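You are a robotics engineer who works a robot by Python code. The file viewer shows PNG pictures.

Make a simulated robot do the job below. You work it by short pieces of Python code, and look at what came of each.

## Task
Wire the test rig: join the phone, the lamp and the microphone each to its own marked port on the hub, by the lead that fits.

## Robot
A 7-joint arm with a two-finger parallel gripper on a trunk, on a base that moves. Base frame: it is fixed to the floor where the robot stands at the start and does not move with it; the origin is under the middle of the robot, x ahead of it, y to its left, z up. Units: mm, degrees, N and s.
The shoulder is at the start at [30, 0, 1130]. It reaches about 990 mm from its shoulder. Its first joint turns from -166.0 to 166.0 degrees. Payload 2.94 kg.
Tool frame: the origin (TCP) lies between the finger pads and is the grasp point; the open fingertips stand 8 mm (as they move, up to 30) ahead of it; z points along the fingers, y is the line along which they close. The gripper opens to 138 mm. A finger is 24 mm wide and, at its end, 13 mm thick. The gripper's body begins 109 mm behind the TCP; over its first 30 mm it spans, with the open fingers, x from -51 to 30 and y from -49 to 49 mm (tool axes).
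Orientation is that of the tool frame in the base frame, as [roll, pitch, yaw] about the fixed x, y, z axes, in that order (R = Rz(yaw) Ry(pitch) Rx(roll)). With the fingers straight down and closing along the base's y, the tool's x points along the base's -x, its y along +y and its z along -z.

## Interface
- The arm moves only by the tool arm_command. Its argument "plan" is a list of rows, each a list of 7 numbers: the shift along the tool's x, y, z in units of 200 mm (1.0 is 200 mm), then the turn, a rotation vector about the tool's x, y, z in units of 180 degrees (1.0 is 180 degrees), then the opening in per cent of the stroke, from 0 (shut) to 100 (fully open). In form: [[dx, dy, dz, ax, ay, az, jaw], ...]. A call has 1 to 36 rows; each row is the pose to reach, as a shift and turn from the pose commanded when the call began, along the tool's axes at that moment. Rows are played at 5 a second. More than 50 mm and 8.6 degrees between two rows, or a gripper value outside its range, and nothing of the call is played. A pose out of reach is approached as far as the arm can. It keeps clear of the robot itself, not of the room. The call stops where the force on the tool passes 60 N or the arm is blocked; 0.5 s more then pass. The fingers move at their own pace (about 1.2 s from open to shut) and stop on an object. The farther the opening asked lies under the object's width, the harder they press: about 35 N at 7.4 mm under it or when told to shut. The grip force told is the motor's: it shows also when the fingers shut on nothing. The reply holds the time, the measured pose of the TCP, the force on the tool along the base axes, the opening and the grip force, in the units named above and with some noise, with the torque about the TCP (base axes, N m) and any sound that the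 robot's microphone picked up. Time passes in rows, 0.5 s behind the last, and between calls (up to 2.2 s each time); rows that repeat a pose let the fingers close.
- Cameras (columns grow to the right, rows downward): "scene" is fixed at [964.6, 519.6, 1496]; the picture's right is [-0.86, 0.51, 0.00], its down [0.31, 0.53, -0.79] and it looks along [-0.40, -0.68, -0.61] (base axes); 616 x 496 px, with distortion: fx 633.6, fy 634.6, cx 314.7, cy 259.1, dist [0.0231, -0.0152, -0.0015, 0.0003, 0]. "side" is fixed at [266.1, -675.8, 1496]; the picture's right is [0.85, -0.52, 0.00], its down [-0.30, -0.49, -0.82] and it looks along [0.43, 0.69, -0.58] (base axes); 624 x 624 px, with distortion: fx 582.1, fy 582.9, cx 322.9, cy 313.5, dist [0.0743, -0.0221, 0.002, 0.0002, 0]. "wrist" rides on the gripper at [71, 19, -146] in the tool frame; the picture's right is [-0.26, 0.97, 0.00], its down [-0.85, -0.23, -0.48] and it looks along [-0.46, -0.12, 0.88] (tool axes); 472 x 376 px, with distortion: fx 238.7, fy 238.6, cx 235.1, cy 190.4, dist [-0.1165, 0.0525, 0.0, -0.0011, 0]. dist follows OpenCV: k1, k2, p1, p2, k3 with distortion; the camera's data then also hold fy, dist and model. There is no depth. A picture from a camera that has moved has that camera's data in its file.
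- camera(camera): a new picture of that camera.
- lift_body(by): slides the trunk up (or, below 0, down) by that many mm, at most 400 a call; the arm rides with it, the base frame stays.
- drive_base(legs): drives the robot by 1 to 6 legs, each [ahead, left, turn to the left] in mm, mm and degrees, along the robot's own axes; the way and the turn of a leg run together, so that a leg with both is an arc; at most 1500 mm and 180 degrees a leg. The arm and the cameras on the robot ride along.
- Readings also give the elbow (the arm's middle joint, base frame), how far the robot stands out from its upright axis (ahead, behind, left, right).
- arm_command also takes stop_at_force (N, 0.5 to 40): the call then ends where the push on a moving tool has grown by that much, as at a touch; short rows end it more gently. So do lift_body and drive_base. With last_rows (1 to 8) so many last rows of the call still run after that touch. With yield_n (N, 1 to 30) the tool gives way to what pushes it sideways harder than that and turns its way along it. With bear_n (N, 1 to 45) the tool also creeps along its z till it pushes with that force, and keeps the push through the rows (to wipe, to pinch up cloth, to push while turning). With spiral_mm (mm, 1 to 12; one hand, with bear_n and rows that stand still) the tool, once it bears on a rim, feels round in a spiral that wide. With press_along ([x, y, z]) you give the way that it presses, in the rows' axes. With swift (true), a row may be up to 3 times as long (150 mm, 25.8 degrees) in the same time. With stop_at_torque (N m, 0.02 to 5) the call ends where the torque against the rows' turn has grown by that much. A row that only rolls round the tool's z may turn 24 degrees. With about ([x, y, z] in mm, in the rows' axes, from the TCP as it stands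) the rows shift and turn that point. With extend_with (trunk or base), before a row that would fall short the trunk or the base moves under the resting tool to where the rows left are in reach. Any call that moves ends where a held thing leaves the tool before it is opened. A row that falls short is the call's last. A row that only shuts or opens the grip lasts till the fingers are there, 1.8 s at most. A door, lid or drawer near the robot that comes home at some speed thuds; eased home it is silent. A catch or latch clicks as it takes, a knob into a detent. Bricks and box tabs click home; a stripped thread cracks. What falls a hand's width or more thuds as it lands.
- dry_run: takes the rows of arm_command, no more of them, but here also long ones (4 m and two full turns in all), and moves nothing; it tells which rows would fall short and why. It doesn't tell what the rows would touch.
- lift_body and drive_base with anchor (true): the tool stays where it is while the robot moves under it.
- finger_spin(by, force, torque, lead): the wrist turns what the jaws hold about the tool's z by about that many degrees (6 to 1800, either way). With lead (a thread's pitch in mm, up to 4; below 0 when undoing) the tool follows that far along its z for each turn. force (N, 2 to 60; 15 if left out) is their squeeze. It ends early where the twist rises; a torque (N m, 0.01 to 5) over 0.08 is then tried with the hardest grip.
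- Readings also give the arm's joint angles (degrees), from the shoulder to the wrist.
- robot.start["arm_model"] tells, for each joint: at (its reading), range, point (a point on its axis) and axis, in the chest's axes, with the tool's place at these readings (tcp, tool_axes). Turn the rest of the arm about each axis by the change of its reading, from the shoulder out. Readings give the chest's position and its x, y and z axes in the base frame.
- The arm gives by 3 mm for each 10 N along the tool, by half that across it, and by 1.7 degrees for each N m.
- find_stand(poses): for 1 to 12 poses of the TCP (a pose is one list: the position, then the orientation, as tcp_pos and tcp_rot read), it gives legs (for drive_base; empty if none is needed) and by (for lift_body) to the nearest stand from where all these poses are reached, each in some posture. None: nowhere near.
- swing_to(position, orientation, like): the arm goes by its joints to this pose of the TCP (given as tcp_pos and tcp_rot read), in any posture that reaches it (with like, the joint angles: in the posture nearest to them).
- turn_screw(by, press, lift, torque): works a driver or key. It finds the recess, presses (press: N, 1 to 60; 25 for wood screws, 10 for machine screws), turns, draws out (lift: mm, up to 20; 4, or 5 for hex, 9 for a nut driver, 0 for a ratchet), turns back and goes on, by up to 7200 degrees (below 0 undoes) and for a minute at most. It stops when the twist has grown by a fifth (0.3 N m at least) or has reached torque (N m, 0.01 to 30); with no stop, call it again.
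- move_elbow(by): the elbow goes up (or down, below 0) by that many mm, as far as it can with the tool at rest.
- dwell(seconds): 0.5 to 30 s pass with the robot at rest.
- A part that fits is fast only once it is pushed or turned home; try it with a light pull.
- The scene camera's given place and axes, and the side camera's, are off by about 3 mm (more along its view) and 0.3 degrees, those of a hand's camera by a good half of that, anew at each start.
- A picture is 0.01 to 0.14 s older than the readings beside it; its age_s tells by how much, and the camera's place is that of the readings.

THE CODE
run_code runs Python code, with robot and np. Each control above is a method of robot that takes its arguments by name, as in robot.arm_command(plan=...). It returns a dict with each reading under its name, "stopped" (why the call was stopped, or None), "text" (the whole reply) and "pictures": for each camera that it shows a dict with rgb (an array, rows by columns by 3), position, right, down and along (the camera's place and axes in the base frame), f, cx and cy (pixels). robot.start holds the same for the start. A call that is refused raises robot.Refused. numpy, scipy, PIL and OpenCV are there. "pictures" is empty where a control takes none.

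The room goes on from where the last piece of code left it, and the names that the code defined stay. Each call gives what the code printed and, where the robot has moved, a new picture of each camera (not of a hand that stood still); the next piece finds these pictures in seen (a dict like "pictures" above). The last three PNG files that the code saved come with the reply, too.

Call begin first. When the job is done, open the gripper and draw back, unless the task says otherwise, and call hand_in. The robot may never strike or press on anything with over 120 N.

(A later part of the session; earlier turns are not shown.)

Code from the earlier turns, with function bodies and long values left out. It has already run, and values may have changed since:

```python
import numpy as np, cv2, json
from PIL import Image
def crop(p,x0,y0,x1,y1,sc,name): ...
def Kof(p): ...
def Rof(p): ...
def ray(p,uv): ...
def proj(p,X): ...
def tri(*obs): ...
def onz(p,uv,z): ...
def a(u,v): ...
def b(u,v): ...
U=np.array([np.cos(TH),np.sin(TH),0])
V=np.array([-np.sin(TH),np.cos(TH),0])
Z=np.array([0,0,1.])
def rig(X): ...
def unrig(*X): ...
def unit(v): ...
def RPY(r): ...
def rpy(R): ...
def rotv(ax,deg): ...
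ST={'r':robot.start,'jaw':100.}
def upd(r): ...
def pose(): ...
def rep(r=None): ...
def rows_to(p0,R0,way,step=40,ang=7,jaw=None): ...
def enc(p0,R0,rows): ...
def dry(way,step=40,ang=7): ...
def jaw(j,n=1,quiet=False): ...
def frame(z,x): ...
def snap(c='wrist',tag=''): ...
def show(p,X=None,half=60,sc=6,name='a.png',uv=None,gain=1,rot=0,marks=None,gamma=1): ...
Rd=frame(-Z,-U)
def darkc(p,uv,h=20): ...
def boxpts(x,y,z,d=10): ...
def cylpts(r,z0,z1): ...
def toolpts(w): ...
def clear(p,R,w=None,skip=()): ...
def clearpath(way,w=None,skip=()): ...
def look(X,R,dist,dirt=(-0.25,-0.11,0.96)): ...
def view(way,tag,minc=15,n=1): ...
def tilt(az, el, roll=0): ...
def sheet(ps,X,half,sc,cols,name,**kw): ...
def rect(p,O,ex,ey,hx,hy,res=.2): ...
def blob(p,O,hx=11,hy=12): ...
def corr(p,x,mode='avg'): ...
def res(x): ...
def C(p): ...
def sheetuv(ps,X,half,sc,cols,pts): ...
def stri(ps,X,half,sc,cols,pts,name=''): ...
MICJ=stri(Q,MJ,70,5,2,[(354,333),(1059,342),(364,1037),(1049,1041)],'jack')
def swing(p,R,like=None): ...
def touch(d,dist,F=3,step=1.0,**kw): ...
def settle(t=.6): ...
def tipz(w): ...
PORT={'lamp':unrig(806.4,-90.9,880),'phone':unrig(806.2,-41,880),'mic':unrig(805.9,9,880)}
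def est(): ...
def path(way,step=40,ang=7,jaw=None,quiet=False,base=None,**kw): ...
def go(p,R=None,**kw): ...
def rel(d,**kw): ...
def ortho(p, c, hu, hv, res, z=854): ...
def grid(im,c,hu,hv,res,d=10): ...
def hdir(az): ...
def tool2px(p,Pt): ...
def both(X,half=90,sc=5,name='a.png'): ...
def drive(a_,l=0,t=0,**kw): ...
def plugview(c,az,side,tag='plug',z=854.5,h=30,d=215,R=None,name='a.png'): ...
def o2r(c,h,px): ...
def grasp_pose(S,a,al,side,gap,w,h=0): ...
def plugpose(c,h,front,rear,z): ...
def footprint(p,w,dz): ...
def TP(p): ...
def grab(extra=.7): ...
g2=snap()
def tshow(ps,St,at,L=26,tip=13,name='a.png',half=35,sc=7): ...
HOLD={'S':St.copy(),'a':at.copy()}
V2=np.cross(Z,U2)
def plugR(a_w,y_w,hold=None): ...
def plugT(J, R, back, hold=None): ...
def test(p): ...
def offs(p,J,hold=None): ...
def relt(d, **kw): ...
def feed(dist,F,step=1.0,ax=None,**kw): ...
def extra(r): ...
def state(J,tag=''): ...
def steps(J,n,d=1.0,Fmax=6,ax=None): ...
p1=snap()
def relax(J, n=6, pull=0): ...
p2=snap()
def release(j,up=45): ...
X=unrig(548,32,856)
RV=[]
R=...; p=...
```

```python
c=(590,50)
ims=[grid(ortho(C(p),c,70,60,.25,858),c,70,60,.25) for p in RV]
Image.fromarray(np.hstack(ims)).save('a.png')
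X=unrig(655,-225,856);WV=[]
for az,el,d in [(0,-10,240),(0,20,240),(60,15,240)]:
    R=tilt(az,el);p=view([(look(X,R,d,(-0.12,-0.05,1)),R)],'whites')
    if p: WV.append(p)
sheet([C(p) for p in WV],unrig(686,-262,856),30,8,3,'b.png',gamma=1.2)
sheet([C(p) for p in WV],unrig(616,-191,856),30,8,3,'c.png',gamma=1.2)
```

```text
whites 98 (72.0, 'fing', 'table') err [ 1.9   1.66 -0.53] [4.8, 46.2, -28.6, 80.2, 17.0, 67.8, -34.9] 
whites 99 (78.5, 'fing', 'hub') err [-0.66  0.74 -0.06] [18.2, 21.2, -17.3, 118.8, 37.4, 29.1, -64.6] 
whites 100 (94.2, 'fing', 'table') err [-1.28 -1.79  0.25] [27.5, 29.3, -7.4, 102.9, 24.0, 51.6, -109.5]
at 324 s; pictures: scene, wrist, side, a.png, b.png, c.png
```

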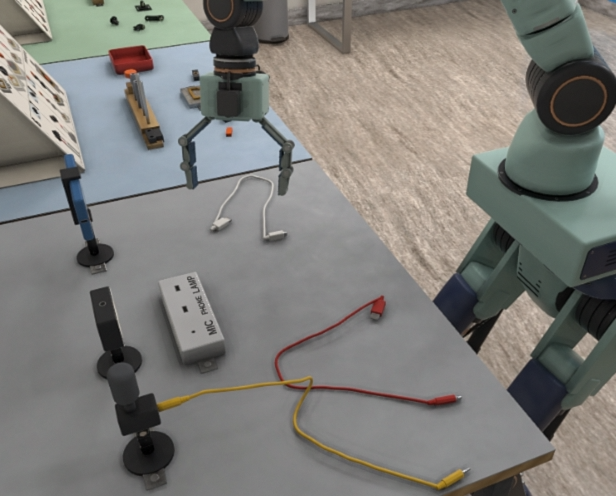

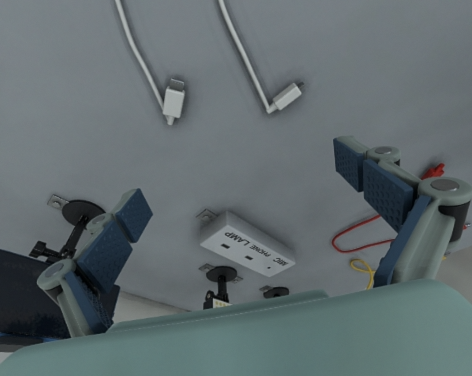

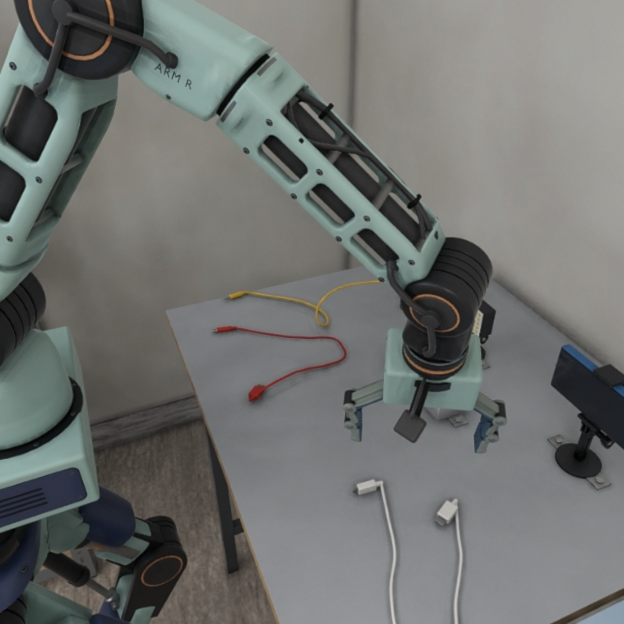

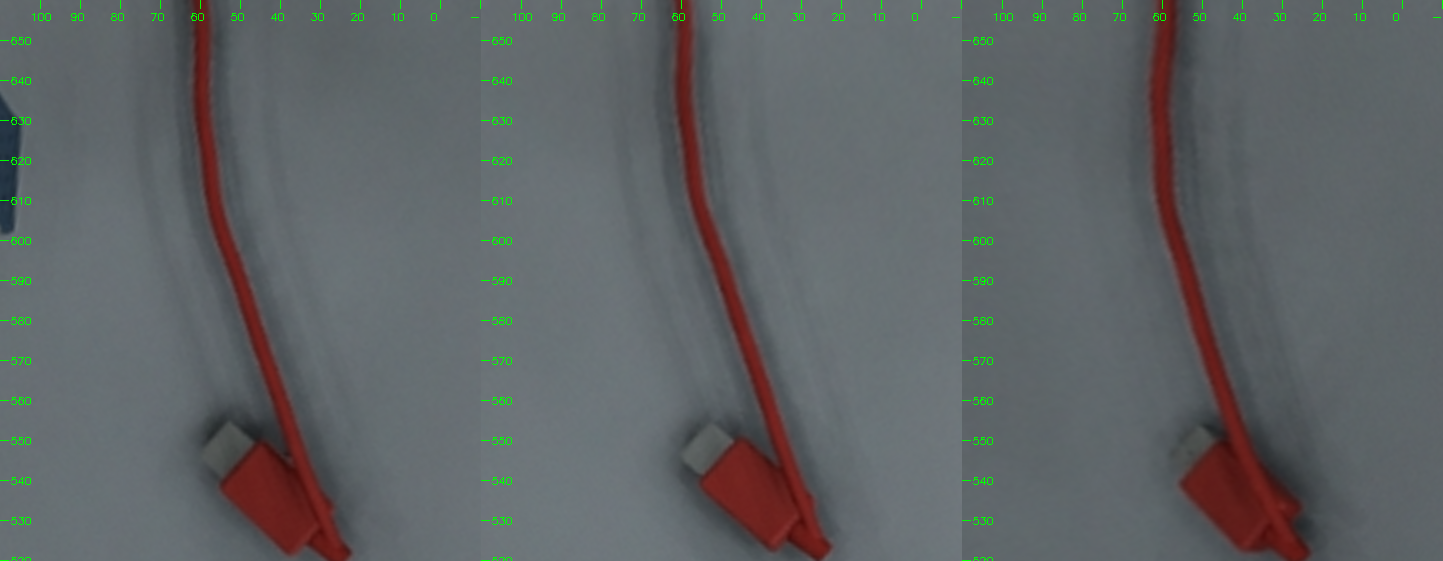

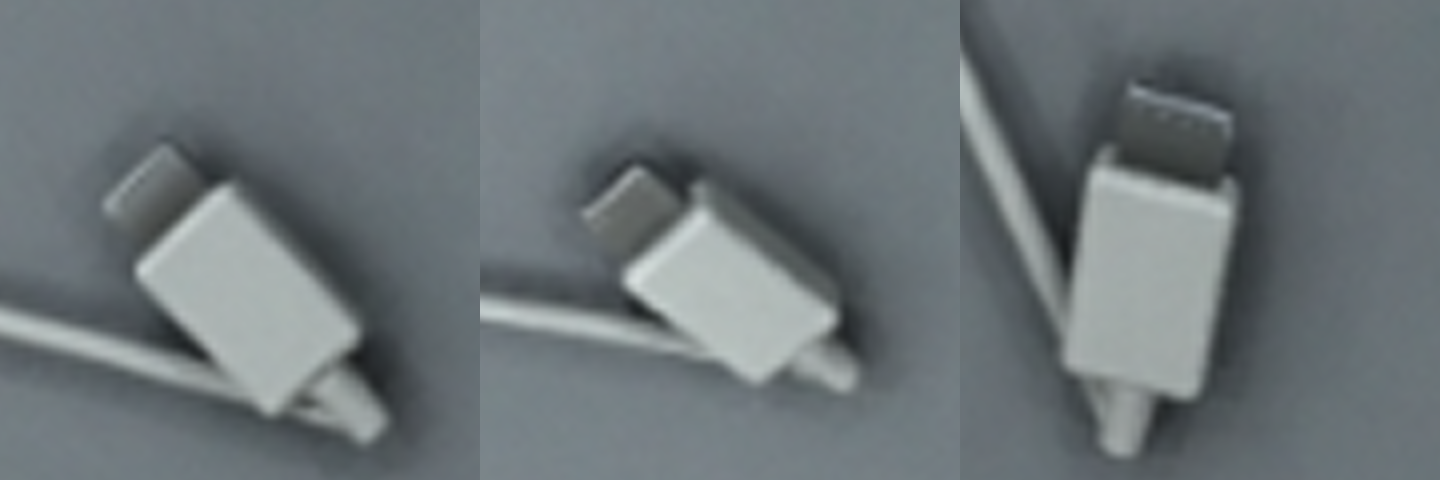

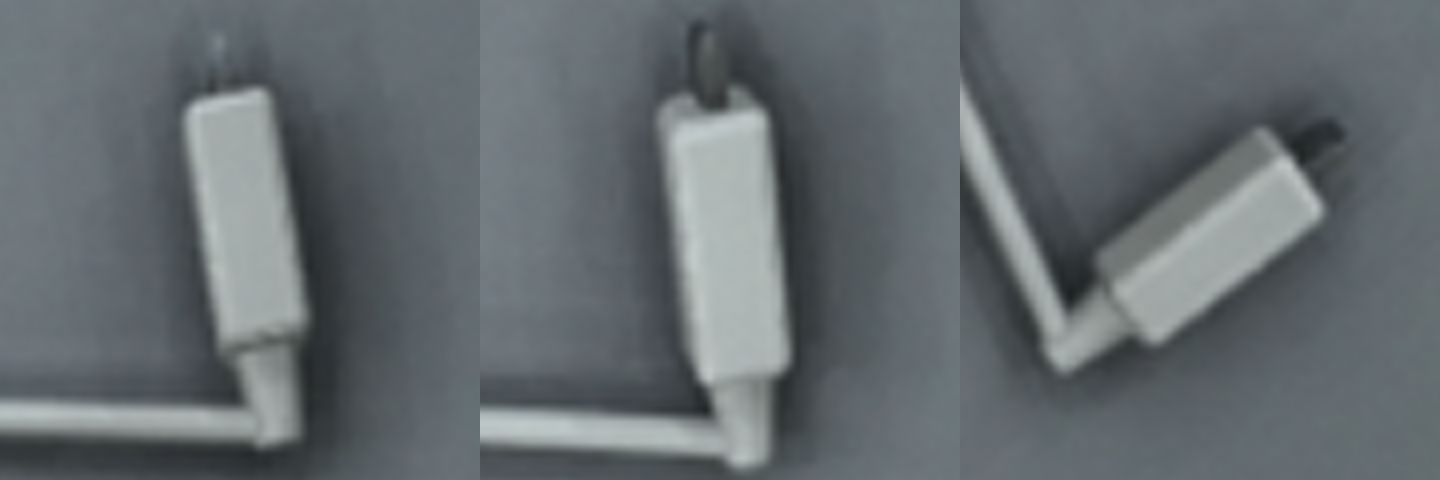

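```python
def pinch(c,az,j=11,press=1.8,h=930):
    R=frame(-Z,hdir(az));way=[(unrig(*c,h),R),(unrig(*c,897),R)]
    d=dry(way);assert d.startswith('every'),d
    path(way,jaw=j,quiet=True);jaw(j,2,quiet=True);go(unrig(*c,886),R,quiet=True,stop_at_force=3)
    r=touch(-Z,11,2.5);ST['est']=None;rep()
    rel([0,0,-press],quiet=True);jaw(0,3);return R
go(unrig(600,-100,980),Rd,quiet=True)
Rg=pinch((582,46.5),200)
rel([0,0,6],quiet=True)
path([(unrig(592,20,885),frame(-Z,hdir(170))),(unrig(610,-20,885),frame(-Z,hdir(150))),(unrig(640,-45,885),frame(-Z,hdir(160)))],step=8,ang=4);settle()
both(unrig(610,0,860),80,4,'a.png')
```

```text
t 331.2 pos [582.1, -37.2, 880.4] rig [581.37  47.22 880.4 ] rot [-179.9, 0.1, -168.4] F [-0.5, -0.4, -0.1] T [0.04, 0.0, 0.01] w 14.9 g 0.0 q [-19.7, 23.5, -12.3, 130.4, 10.5, 26.9, -20.6] STOP stopped in row 9: the force on the tool changed by as much as was asked; the commanded pose now lies on the row's line, as far along as the tool got
t 332.4 pos [582.0, -38.9, 877.5] rig [581.52  45.52 877.5 ] rot [-179.9, 0.0, -168.4] F [0.3, -0.1, 0.0] T [0.04, 0.01, 0.03] w 1.6 g 35.4 q [-19.5, 23.8, -12.1, 130.3, 10.6, 26.8, -20.8]  
t 337.2 pos [626.6, -138.8, 883.9] rig [640.07 -46.89 883.9 ] rot [-179.9, -0.2, 152.1] F [-0.5, -0.3, -0.1] T [-0.03, -0.01, 0.01] w 1.6 g 34.7 q [-12.8, 29.8, -21.3, 119.1, 18.5, 34.5, -1.6]
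at 338 s; pictures: scene, wrist, side, a.png
```

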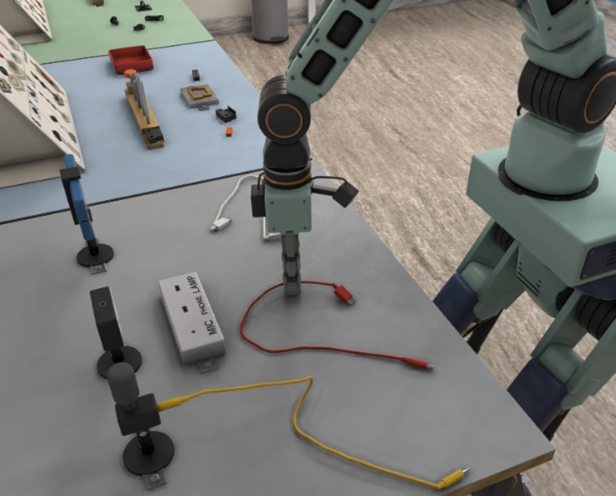

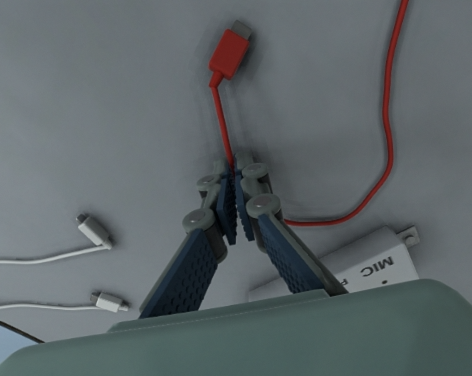

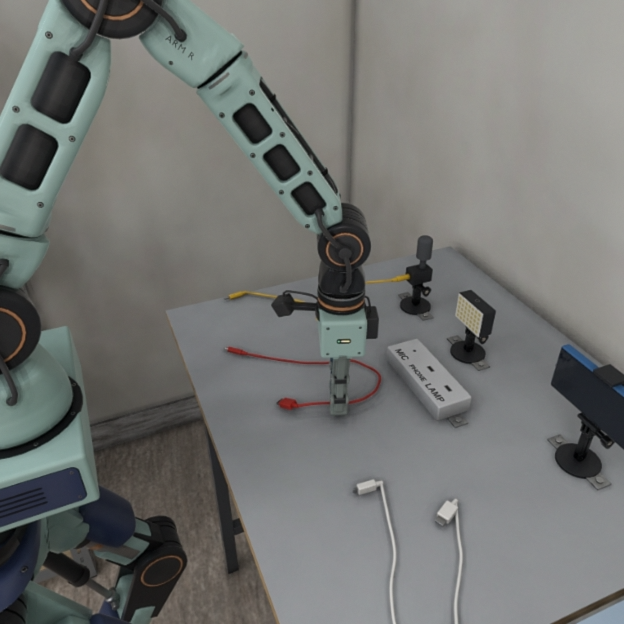

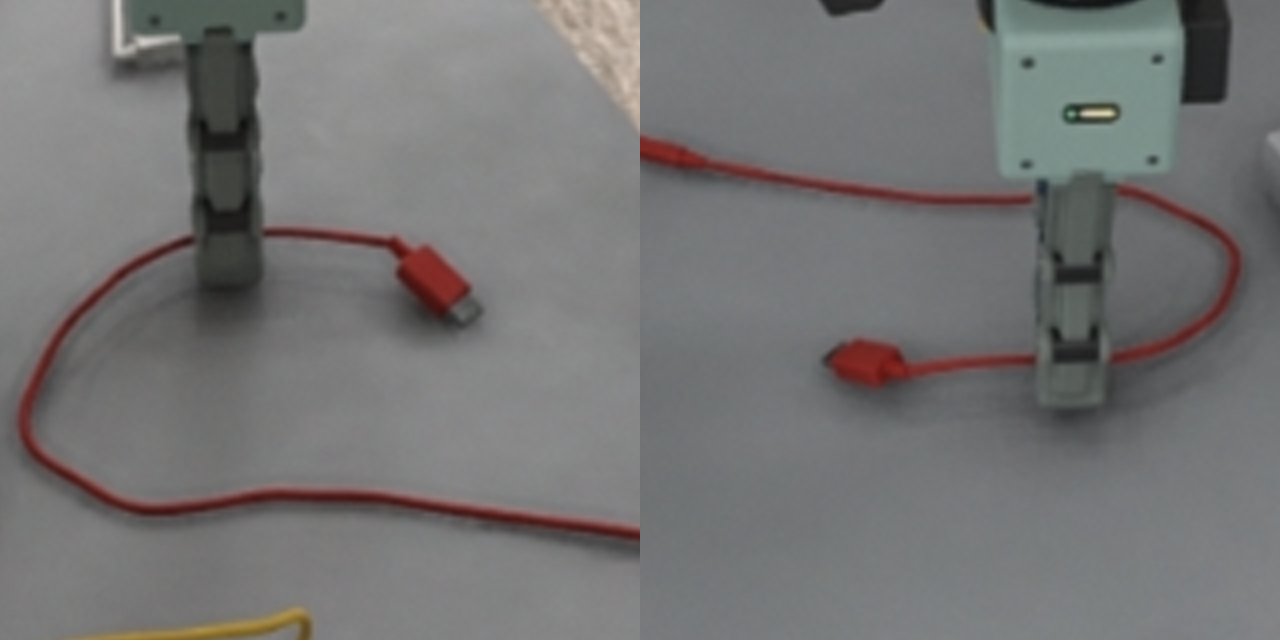

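```python
Rg=frame(-Z,hdir(170))
path([(unrig(668,-50,883),Rg),(unrig(670,-50,880),Rg)],step=7,quiet=True)
jaw(14,2,quiet=True);rel([0,0,45],step=15,quiet=True);jaw(80,2,quiet=True)
pr=plugview((595,-15),150,1,z=858,h=35)
```

```text
plug 103 (59.5, 'fing', 'table') err [ 0.33  1.13 -0.41] [-17.0, 23.5, -25.6, 120.5, 15.5, 38.9, 11.4]
at 345 s; pictures: scene, wrist, side, a.png
```

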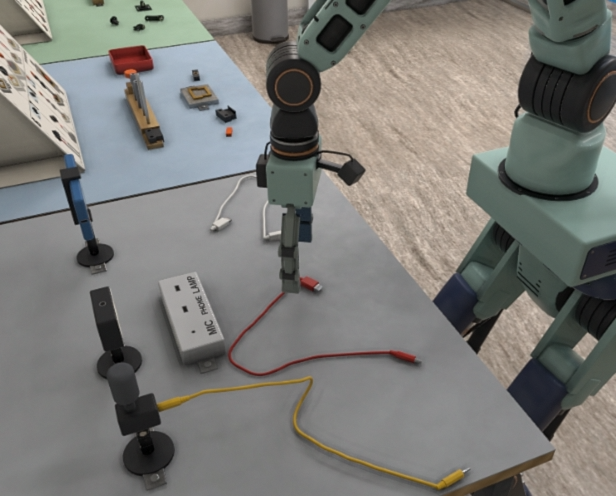

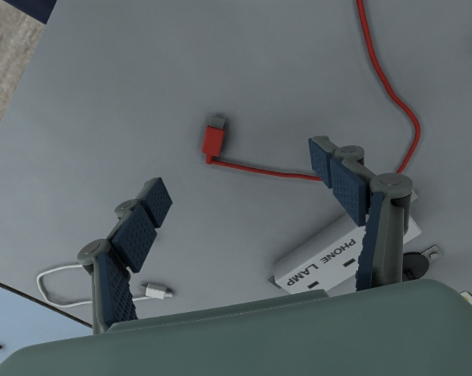

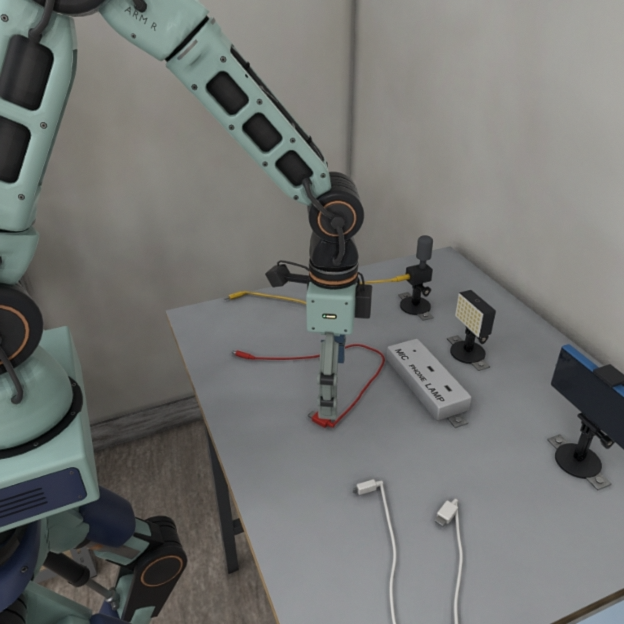

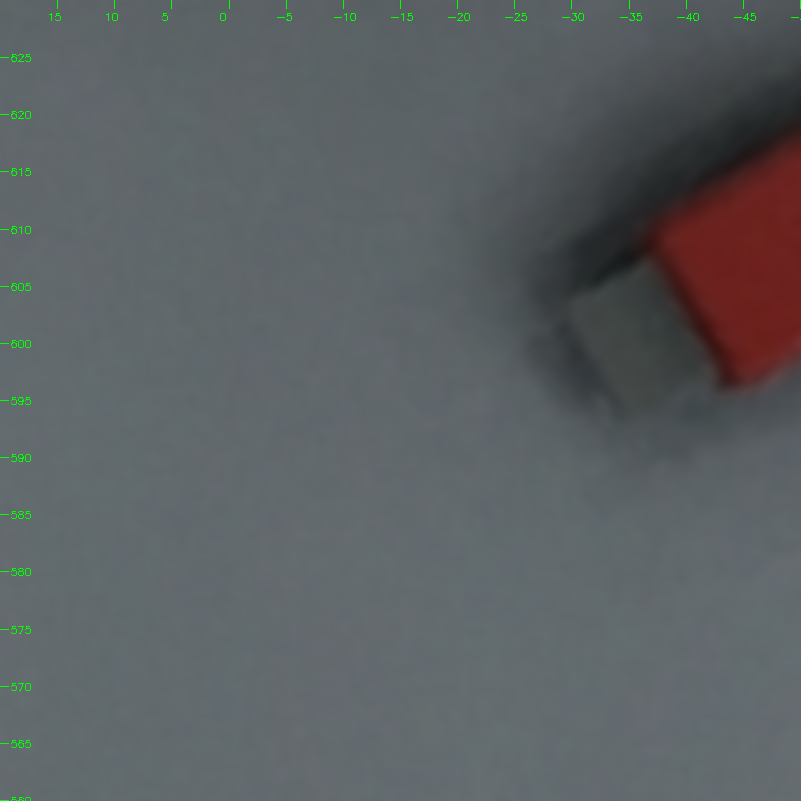

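```python
X=unrig(609,-52,856);RV=[];jaw(100,1,quiet=True)
for az,el,d in [(-58,-12,215),(-58,25,215),(10,25,215),(-100,20,215)]:
    R=tilt(az,el);p=view([(look(X,R,d,(-0.12,-0.05,1)),R)],'redA')
    if p: RV.append(p)
sheet([C(p) for p in RV],X,35,10,2,'a.png',gamma=.75)
```

```text
redA 104 (52.0, 'fing', 'table') err [-0.55  1.09 -0.29] [-4.8, 33.2, -29.1, 110.1, 28.4, 54.0, 17.0] 
redA 105 (55.5, 'fing', 'table') err [-1.11 -1.1   0.2 ] [-59.8, 25.8, -59.9, 136.2, 0.7, 18.2, 62.6] 
redA 106 (73.7, 'fing', 'table') err [ 0.99 -0.17 -0.4 ] [53.1, 14.4, 42.2, 141.6, -0.3, 4.5, -23.2] 
redA 107 (71.5, 'fing', 'table') err [ 0.69  0.54 -1.69] [-49.9, 31.5, -54.2, 123.8, 8.5, 40.3, 92.9]
at 357 s; pictures: scene, wrist, side, a.png
```

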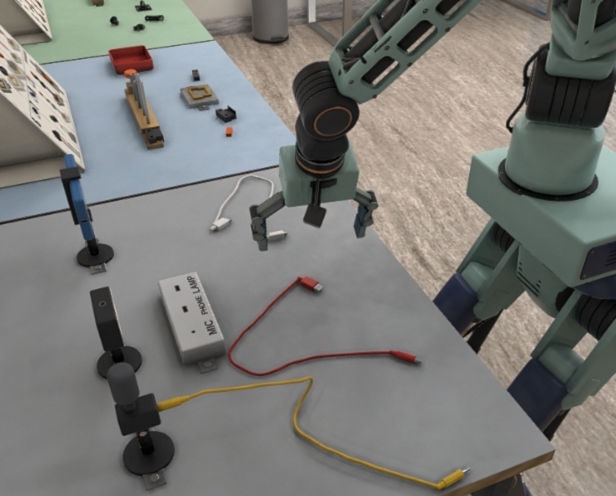

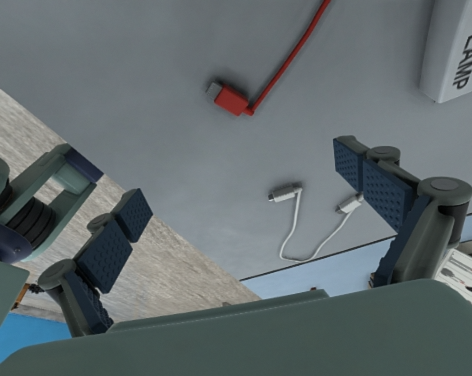

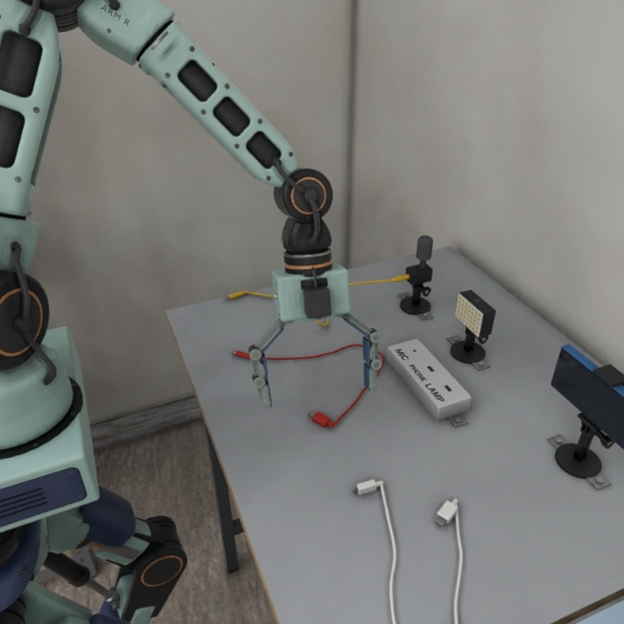

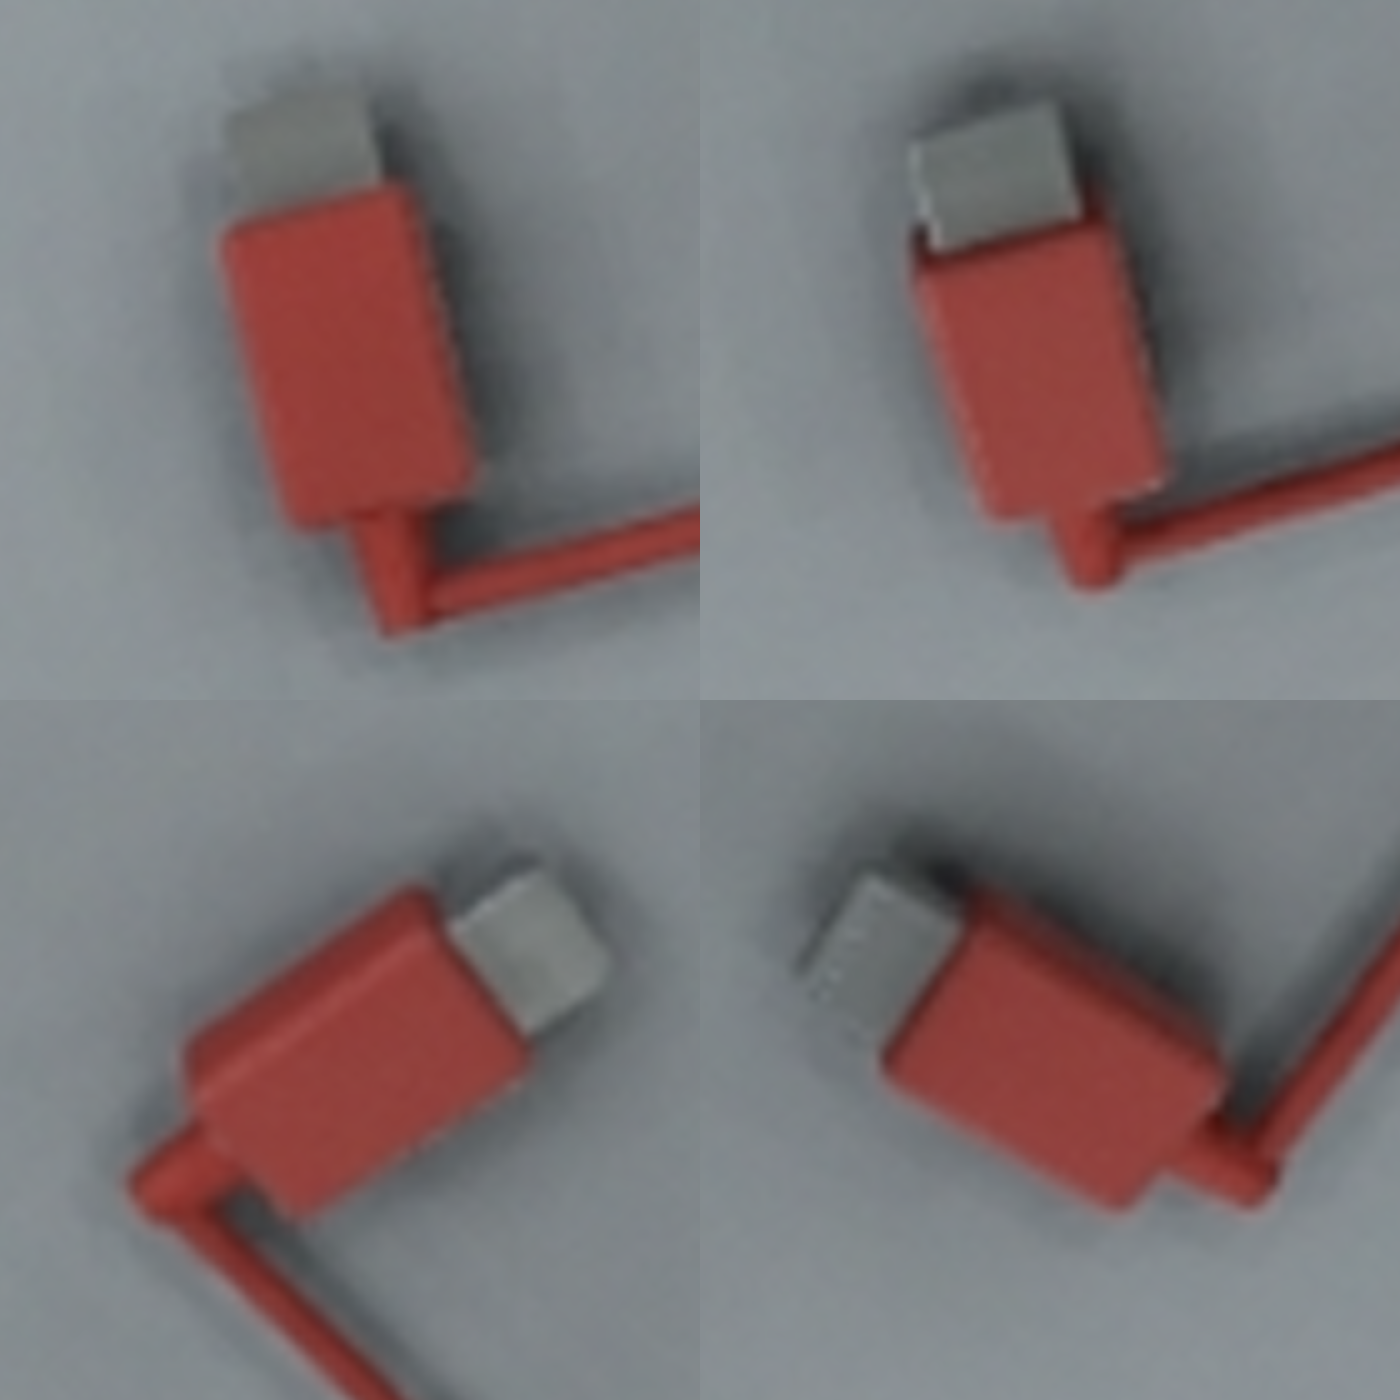

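```python
Q=[C(p) for p in RV]
fl=stri(Q,X,35,10,2,[(219,232),(916,278),(443,928),(877,1068)],'fl')
fr=stri(Q,X,35,10,2,[(408,180),(1112,220),(535,1062),(980,925)],'fr')
rr=stri(Q,X,35,10,2,[(477,482),(1170,478),(297,1225),(1222,1085)],'rr')
rl=stri(Q,X,35,10,2,[(293,535),(990,525),(205,1105),(1125,1220)],'rl')
t1=stri(Q,X,35,10,2,[(222,120),(912,150),(540,868),(808,985)],'tl')
t2=stri(Q,X,35,10,2,[(362,80),(1055,103),(615,965),(880,880)],'tr')
print(np.linalg.norm(fl-fr),np.linalg.norm(fl-rl),np.linalg.norm(t1-t2),np.linalg.norm((t1+t2-fl-fr)[:2])/2)
S=(fl+fr)/2;a_=(fl+fr-rl-rr);print('slope',np.degrees(np.arcsin(unit(a_)[2])));a_[2]=0;a_=unit(a_);print(rig(S),np.degrees(np.arctan2(a_@V,a_@U)))
for al in (30,35,40):
    T,R=grasp_pose(S,a_,al,1,3,16)
    H={'S':R.T@(np.array([S[0],S[1],854.5])-T),'a':R.T@a_}
    Rh=plugR(-Z,V2,H);Th=plugT(PORT['lamp'],Rh,0,H)
    print(al,H,rpy(Rh),rig(Th),clear(Th,Rh,16)[:5],clear(T,R,16)[:3])
    print(dry([(T+50*Z,R),(T,R),(T+200*Z,R),(Th+150*Z,Rh),(Th,Rh)]))
```

```text
fl [595.79 -45.34 859.88] [0.62 1.24 0.83 1.11]
fr [609.17 -37.63 859.46] [0.12 0.52 0.21 0.27]
rr [621.59 -58.77 860.13] [0.35 0.66 0.54 0.27]
rl [608.43 -66.48 860.51] [0.98 1.41 1.36 0.72]
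tl [593.29 -36.95 857.03] [0.45 1.   0.62 1.1 ]
tr [602.9 -31.  856.9] [0.22 0.83 0.56 1.05]
15.454544658403206 24.640326959848238 11.306369135300372 8.697339472073486
slope -1.5090634311674822
[602.48 -41.49 859.67] 120.66518234284065
30 {'S': array([10.85,  0.  , 36.92]), 'a': array([0.87, 0.  , 0.5 ])} [180.    60.   171.99] [779.85 -91.03 907.85] [(2.0, 'fing', 'hub'), (15.3, 'fing2', 'hub'), (33.0, 'fing', 'table'), (35.9, 'cam', 'table'), (46.3, 'fing2', 'table')] [(0.0, 'fing', 'table'), (25.0, 'fing2', 'table'), (102.5, 'body', 'table')]
every row is in reach
35 {'S': array([ 9.14,  0.  , 38.24]), 'a': array([ 0.82, -0.  ,  0.57])} [180.    55.   171.99] [780.32 -91.03 909.42] [(2.0, 'fing', 'hub'), (17.6, 'fing2', 'hub'), (33.0, 'fing', 'table'), (48.6, 'fing2', 'table'), (52.6, 'cam', 'table')] [(-0.0, 'fing', 'table'), (23.4, 'fing2', 'table'), (93.1, 'body', 'table')]
every row is in reach
40 {'S': array([ 7.27,  0.  , 39.22]), 'a': array([ 0.77, -0.  ,  0.64])} [180.    50.   171.99] [781.03 -91.03 910.79] [(2.0, 'fing', 'hub'), (19.8, 'fing2', 'hub'), (33.0, 'fing', 'table'), (50.8, 'fing2', 'table'), (69.1, 'cam', 'table')] [(0.0, 'fing', 'table'), (21.7, 'fing2', 'table'), (82.9, 'body', 'table')]
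every row is in reach
at 357 s; pictures: scene, wrist, side
```

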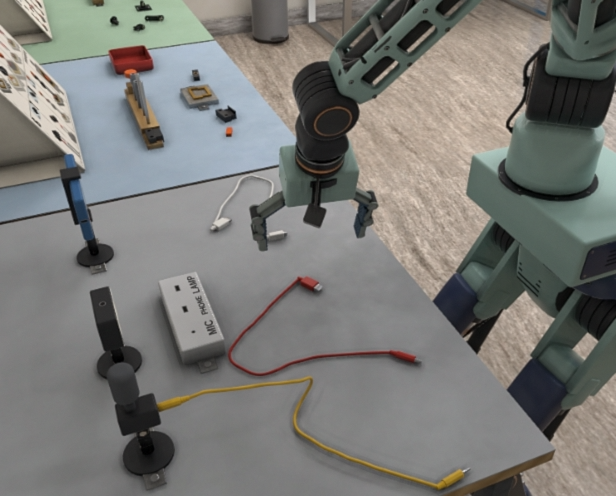

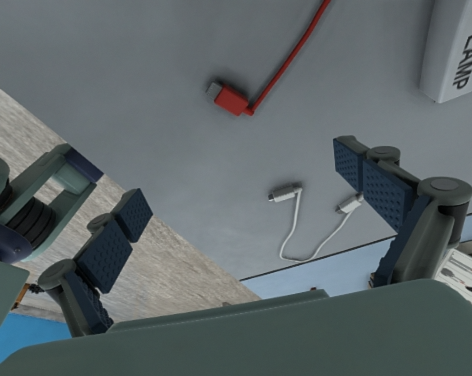

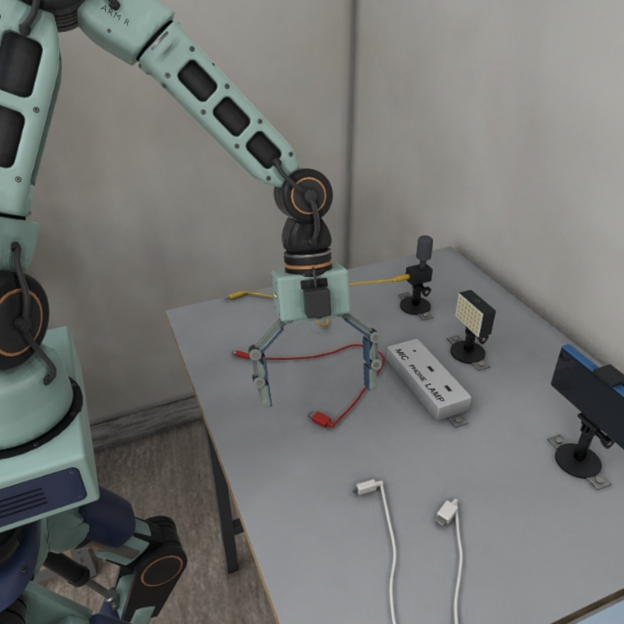

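```python
S[2]=855
T,R=grasp_pose(S,a_,32,1,3,16)
way=[(T+Z*60,R),(T+Z*16,R)];print(dry(way),clearpath(way,26))
path(way[:1],jaw=19,quiet=True);path(way[1:],step=15);settle()
p=C(snap());w=ST['r']['width']
yv=np.cross(Z,a_)
def boxc(S,a,y,L,W,H):
    n=np.cross(a,y);return np.array([S-l*a+sy*W/2*y+sn*H/2*n for l in (0,L) for sy in (1,-1) for sn in (1,-1)])
show(p,S-13*a_,45,10,'a.png',marks=np.vstack([footprint(p,w,12),boxc(S,a_,yv,25,16,10)]),gamma=.8)
```

```text
every row is in reach ((15.5, 'fing', 'table'), 15, 16)
t 360.8 pos [601.0, -154.3, 897.3] rig [616.98 -65.93 897.3 ] rot [-179.9, -31.9, 112.4] F [0.1, 0.2, -0.3] T [0.0, -0.03, -0.02] w 25.9 g 0.0 q [4.8, 42.2, -21.9, 102.1, 34.0, 70.8, 13.7]  
a.png origin 194 124 scale 10
at 361 s; pictures: scene, wrist, side, a.png
```

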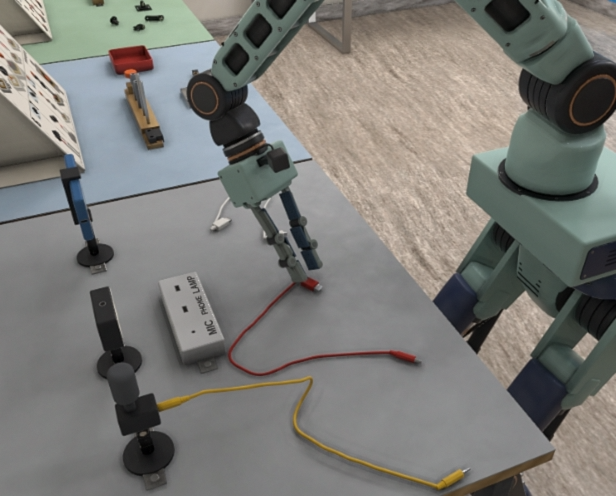

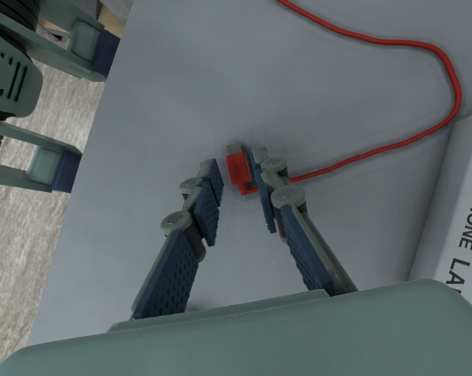

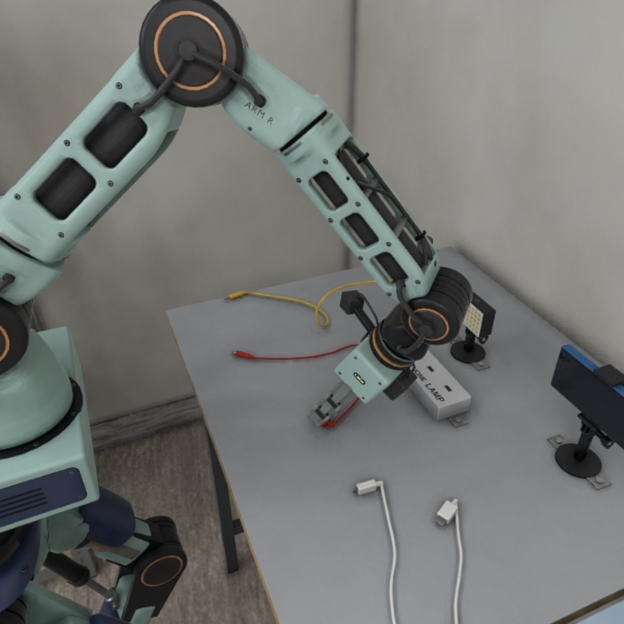

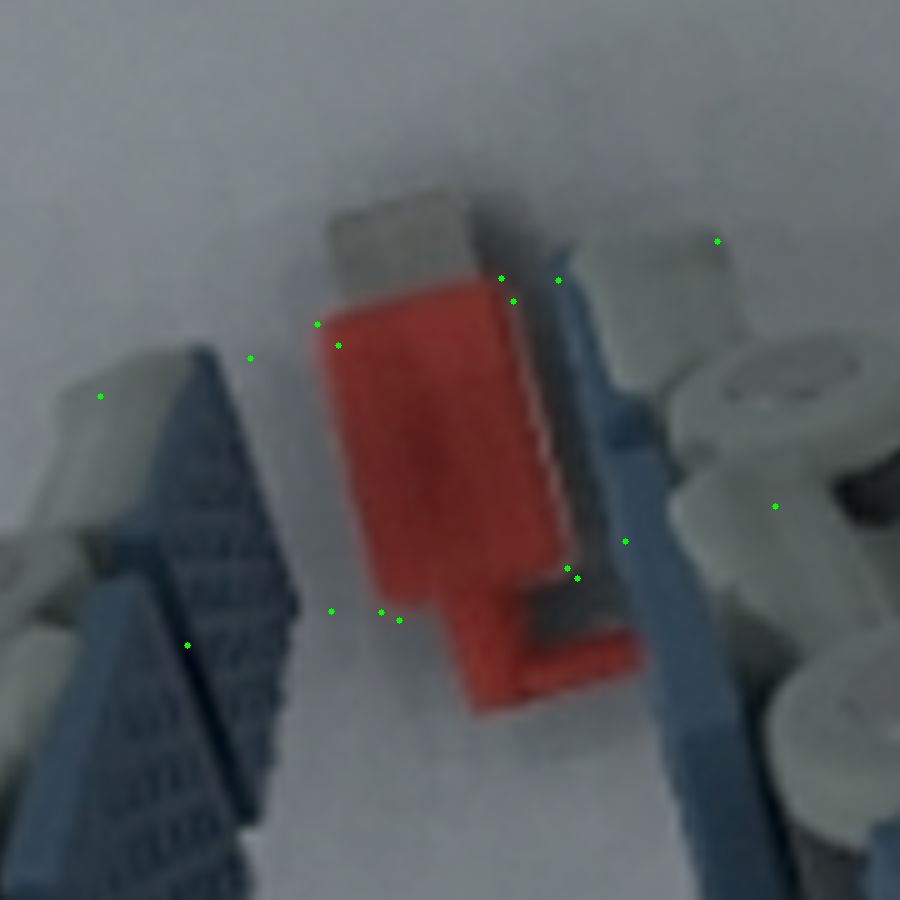

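```python
o=R[:,1]*((S-test(p)[0])@R[:,1]);print(rig(o));relt(o*.7,quiet=True)
g0,g1=grab(.8)
T,R=test(g1);St=R.T@(S-T);at=R.T@a_;print(St,at)
rel([0,0,30],step=10);settle();g2=snap()
HOLD={'S':np.array([St[0],0,St[2]]),'a':unit([at[0],0,at[2]])}
YT=np.array([0,1.,0])
def usbm(H,L=25,W=16,Ht=10,tl=8.7,tw=11.6,th=4.4):
    n=np.cross(H['a'],YT);n=n if n[2]<0 else -n
    top=lambda S,w,h:[S+s_*w/2*YT+h/2*n for s_ in (1,-1)]
    return np.array(top(H['S'],W,Ht)+top(H['S']-L*H['a'],W,Ht)+top(H['S']+tl*H['a'],tw,th)+top(H['S']+tl*H['a'],tw,-th))
def hshow(ps,M,name='a.png',half=27,sc=9):
    Image.fromarray(np.hstack([show(TP(p),HOLD['S']-7*HOLD['a'],half,sc,name=None,marks=M,gamma=.8) for p in ps])).save(name)
hshow([g0,g1,g2],usbm(HOLD))
```

```text
[-0.31 -0.18  0.  ]
t 365.2 pos [601.7, -155.9, 881.3] rig [617.9  -67.41 881.3 ] rot [180.0, -31.7, 112.3] F [1.0, -0.9, 0.7] T [0.02, 0.0, -0.02] w 25.9 g 0.1 q [5.2, 43.9, -21.3, 102.2, 34.7, 69.0, 12.8] STOP stopped in row 10: the force on the tool changed by as much as was asked; the commanded pose now lies on the row's line, as far along as the tool got
F [0.11 0.39 2.45]
t 367.5 pos [602.4, -155.6, 880.4] rig [618.55 -67.01 880.4 ] rot [180.0, -31.7, 112.3] F [0.1, 0.2, 0.4] T [0.03, 0.02, -0.02] w 17.2 g 34.4 q [5.2, 43.9, -21.2, 102.1, 34.8, 69.0, 12.9]  
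F [-0.16  0.54  0.16]
[11.41 -0.81 36.51] [ 0.85 -0.    0.53]
t 369.2 pos [601.6, -152.6, 910.0] rig [617.33 -64.16 910.  ] rot [180.0, -31.7, 112.4] F [0.0, -0.6, 0.5] T [0.02, -0.01, -0.03] w 0.2 g 11.2 q [4.6, 40.4, -22.0, 102.4, 33.3, 71.6, 14.7]
at 370 s; pictures: scene, wrist, side, a.png
```

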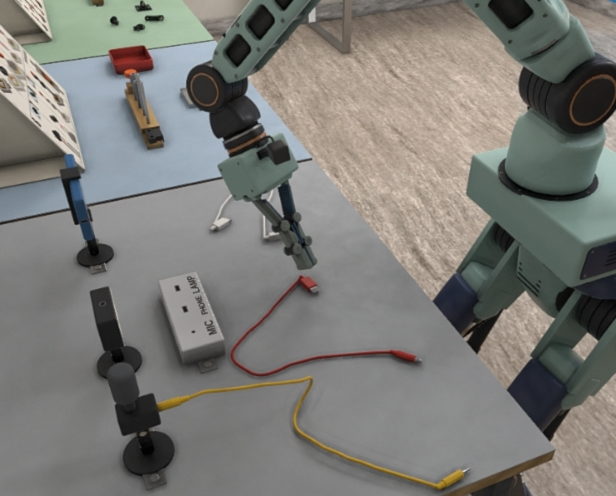

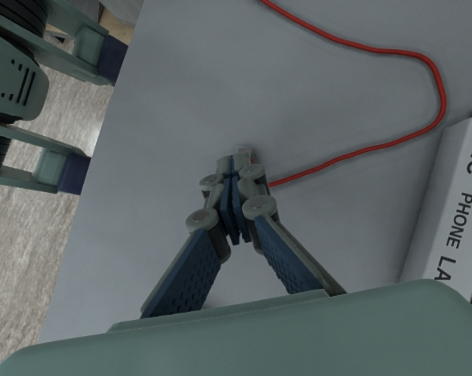

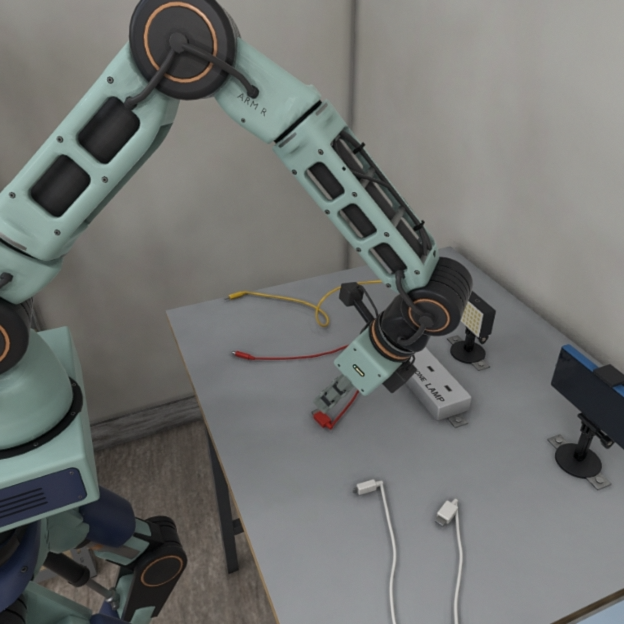

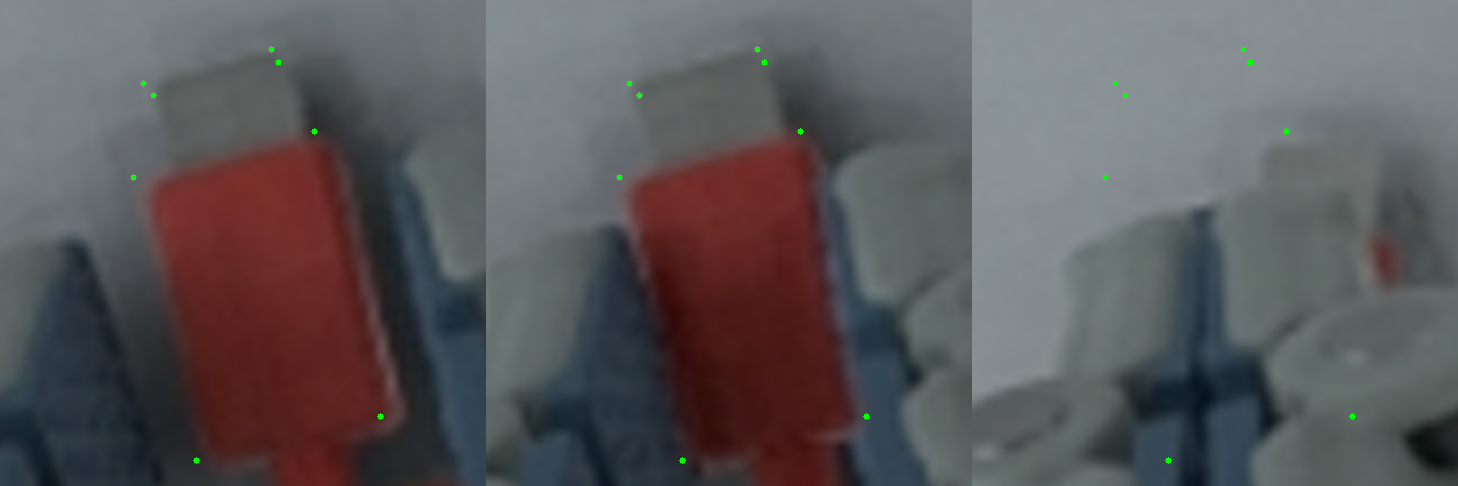

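```python
Image.fromarray(np.hstack([show(p,uv=(235,185),half=55,sc=6,name=None,gamma=.75) for p in (g0,g1)])).save('b.png')
rel([0,0,30],quiet=True,jaw=70)
pr=plugview((610,-50),115,1,z=860,h=30)
```

```text
plug 112 (57.6, 'fing', 'table') err [ 0.44 -0.67 -0.21] [-15.1, 24.3, -32.2, 120.6, 20.0, 40.1, 35.0]
at 373 s; pictures: scene, wrist, side, b.png, a.png
```

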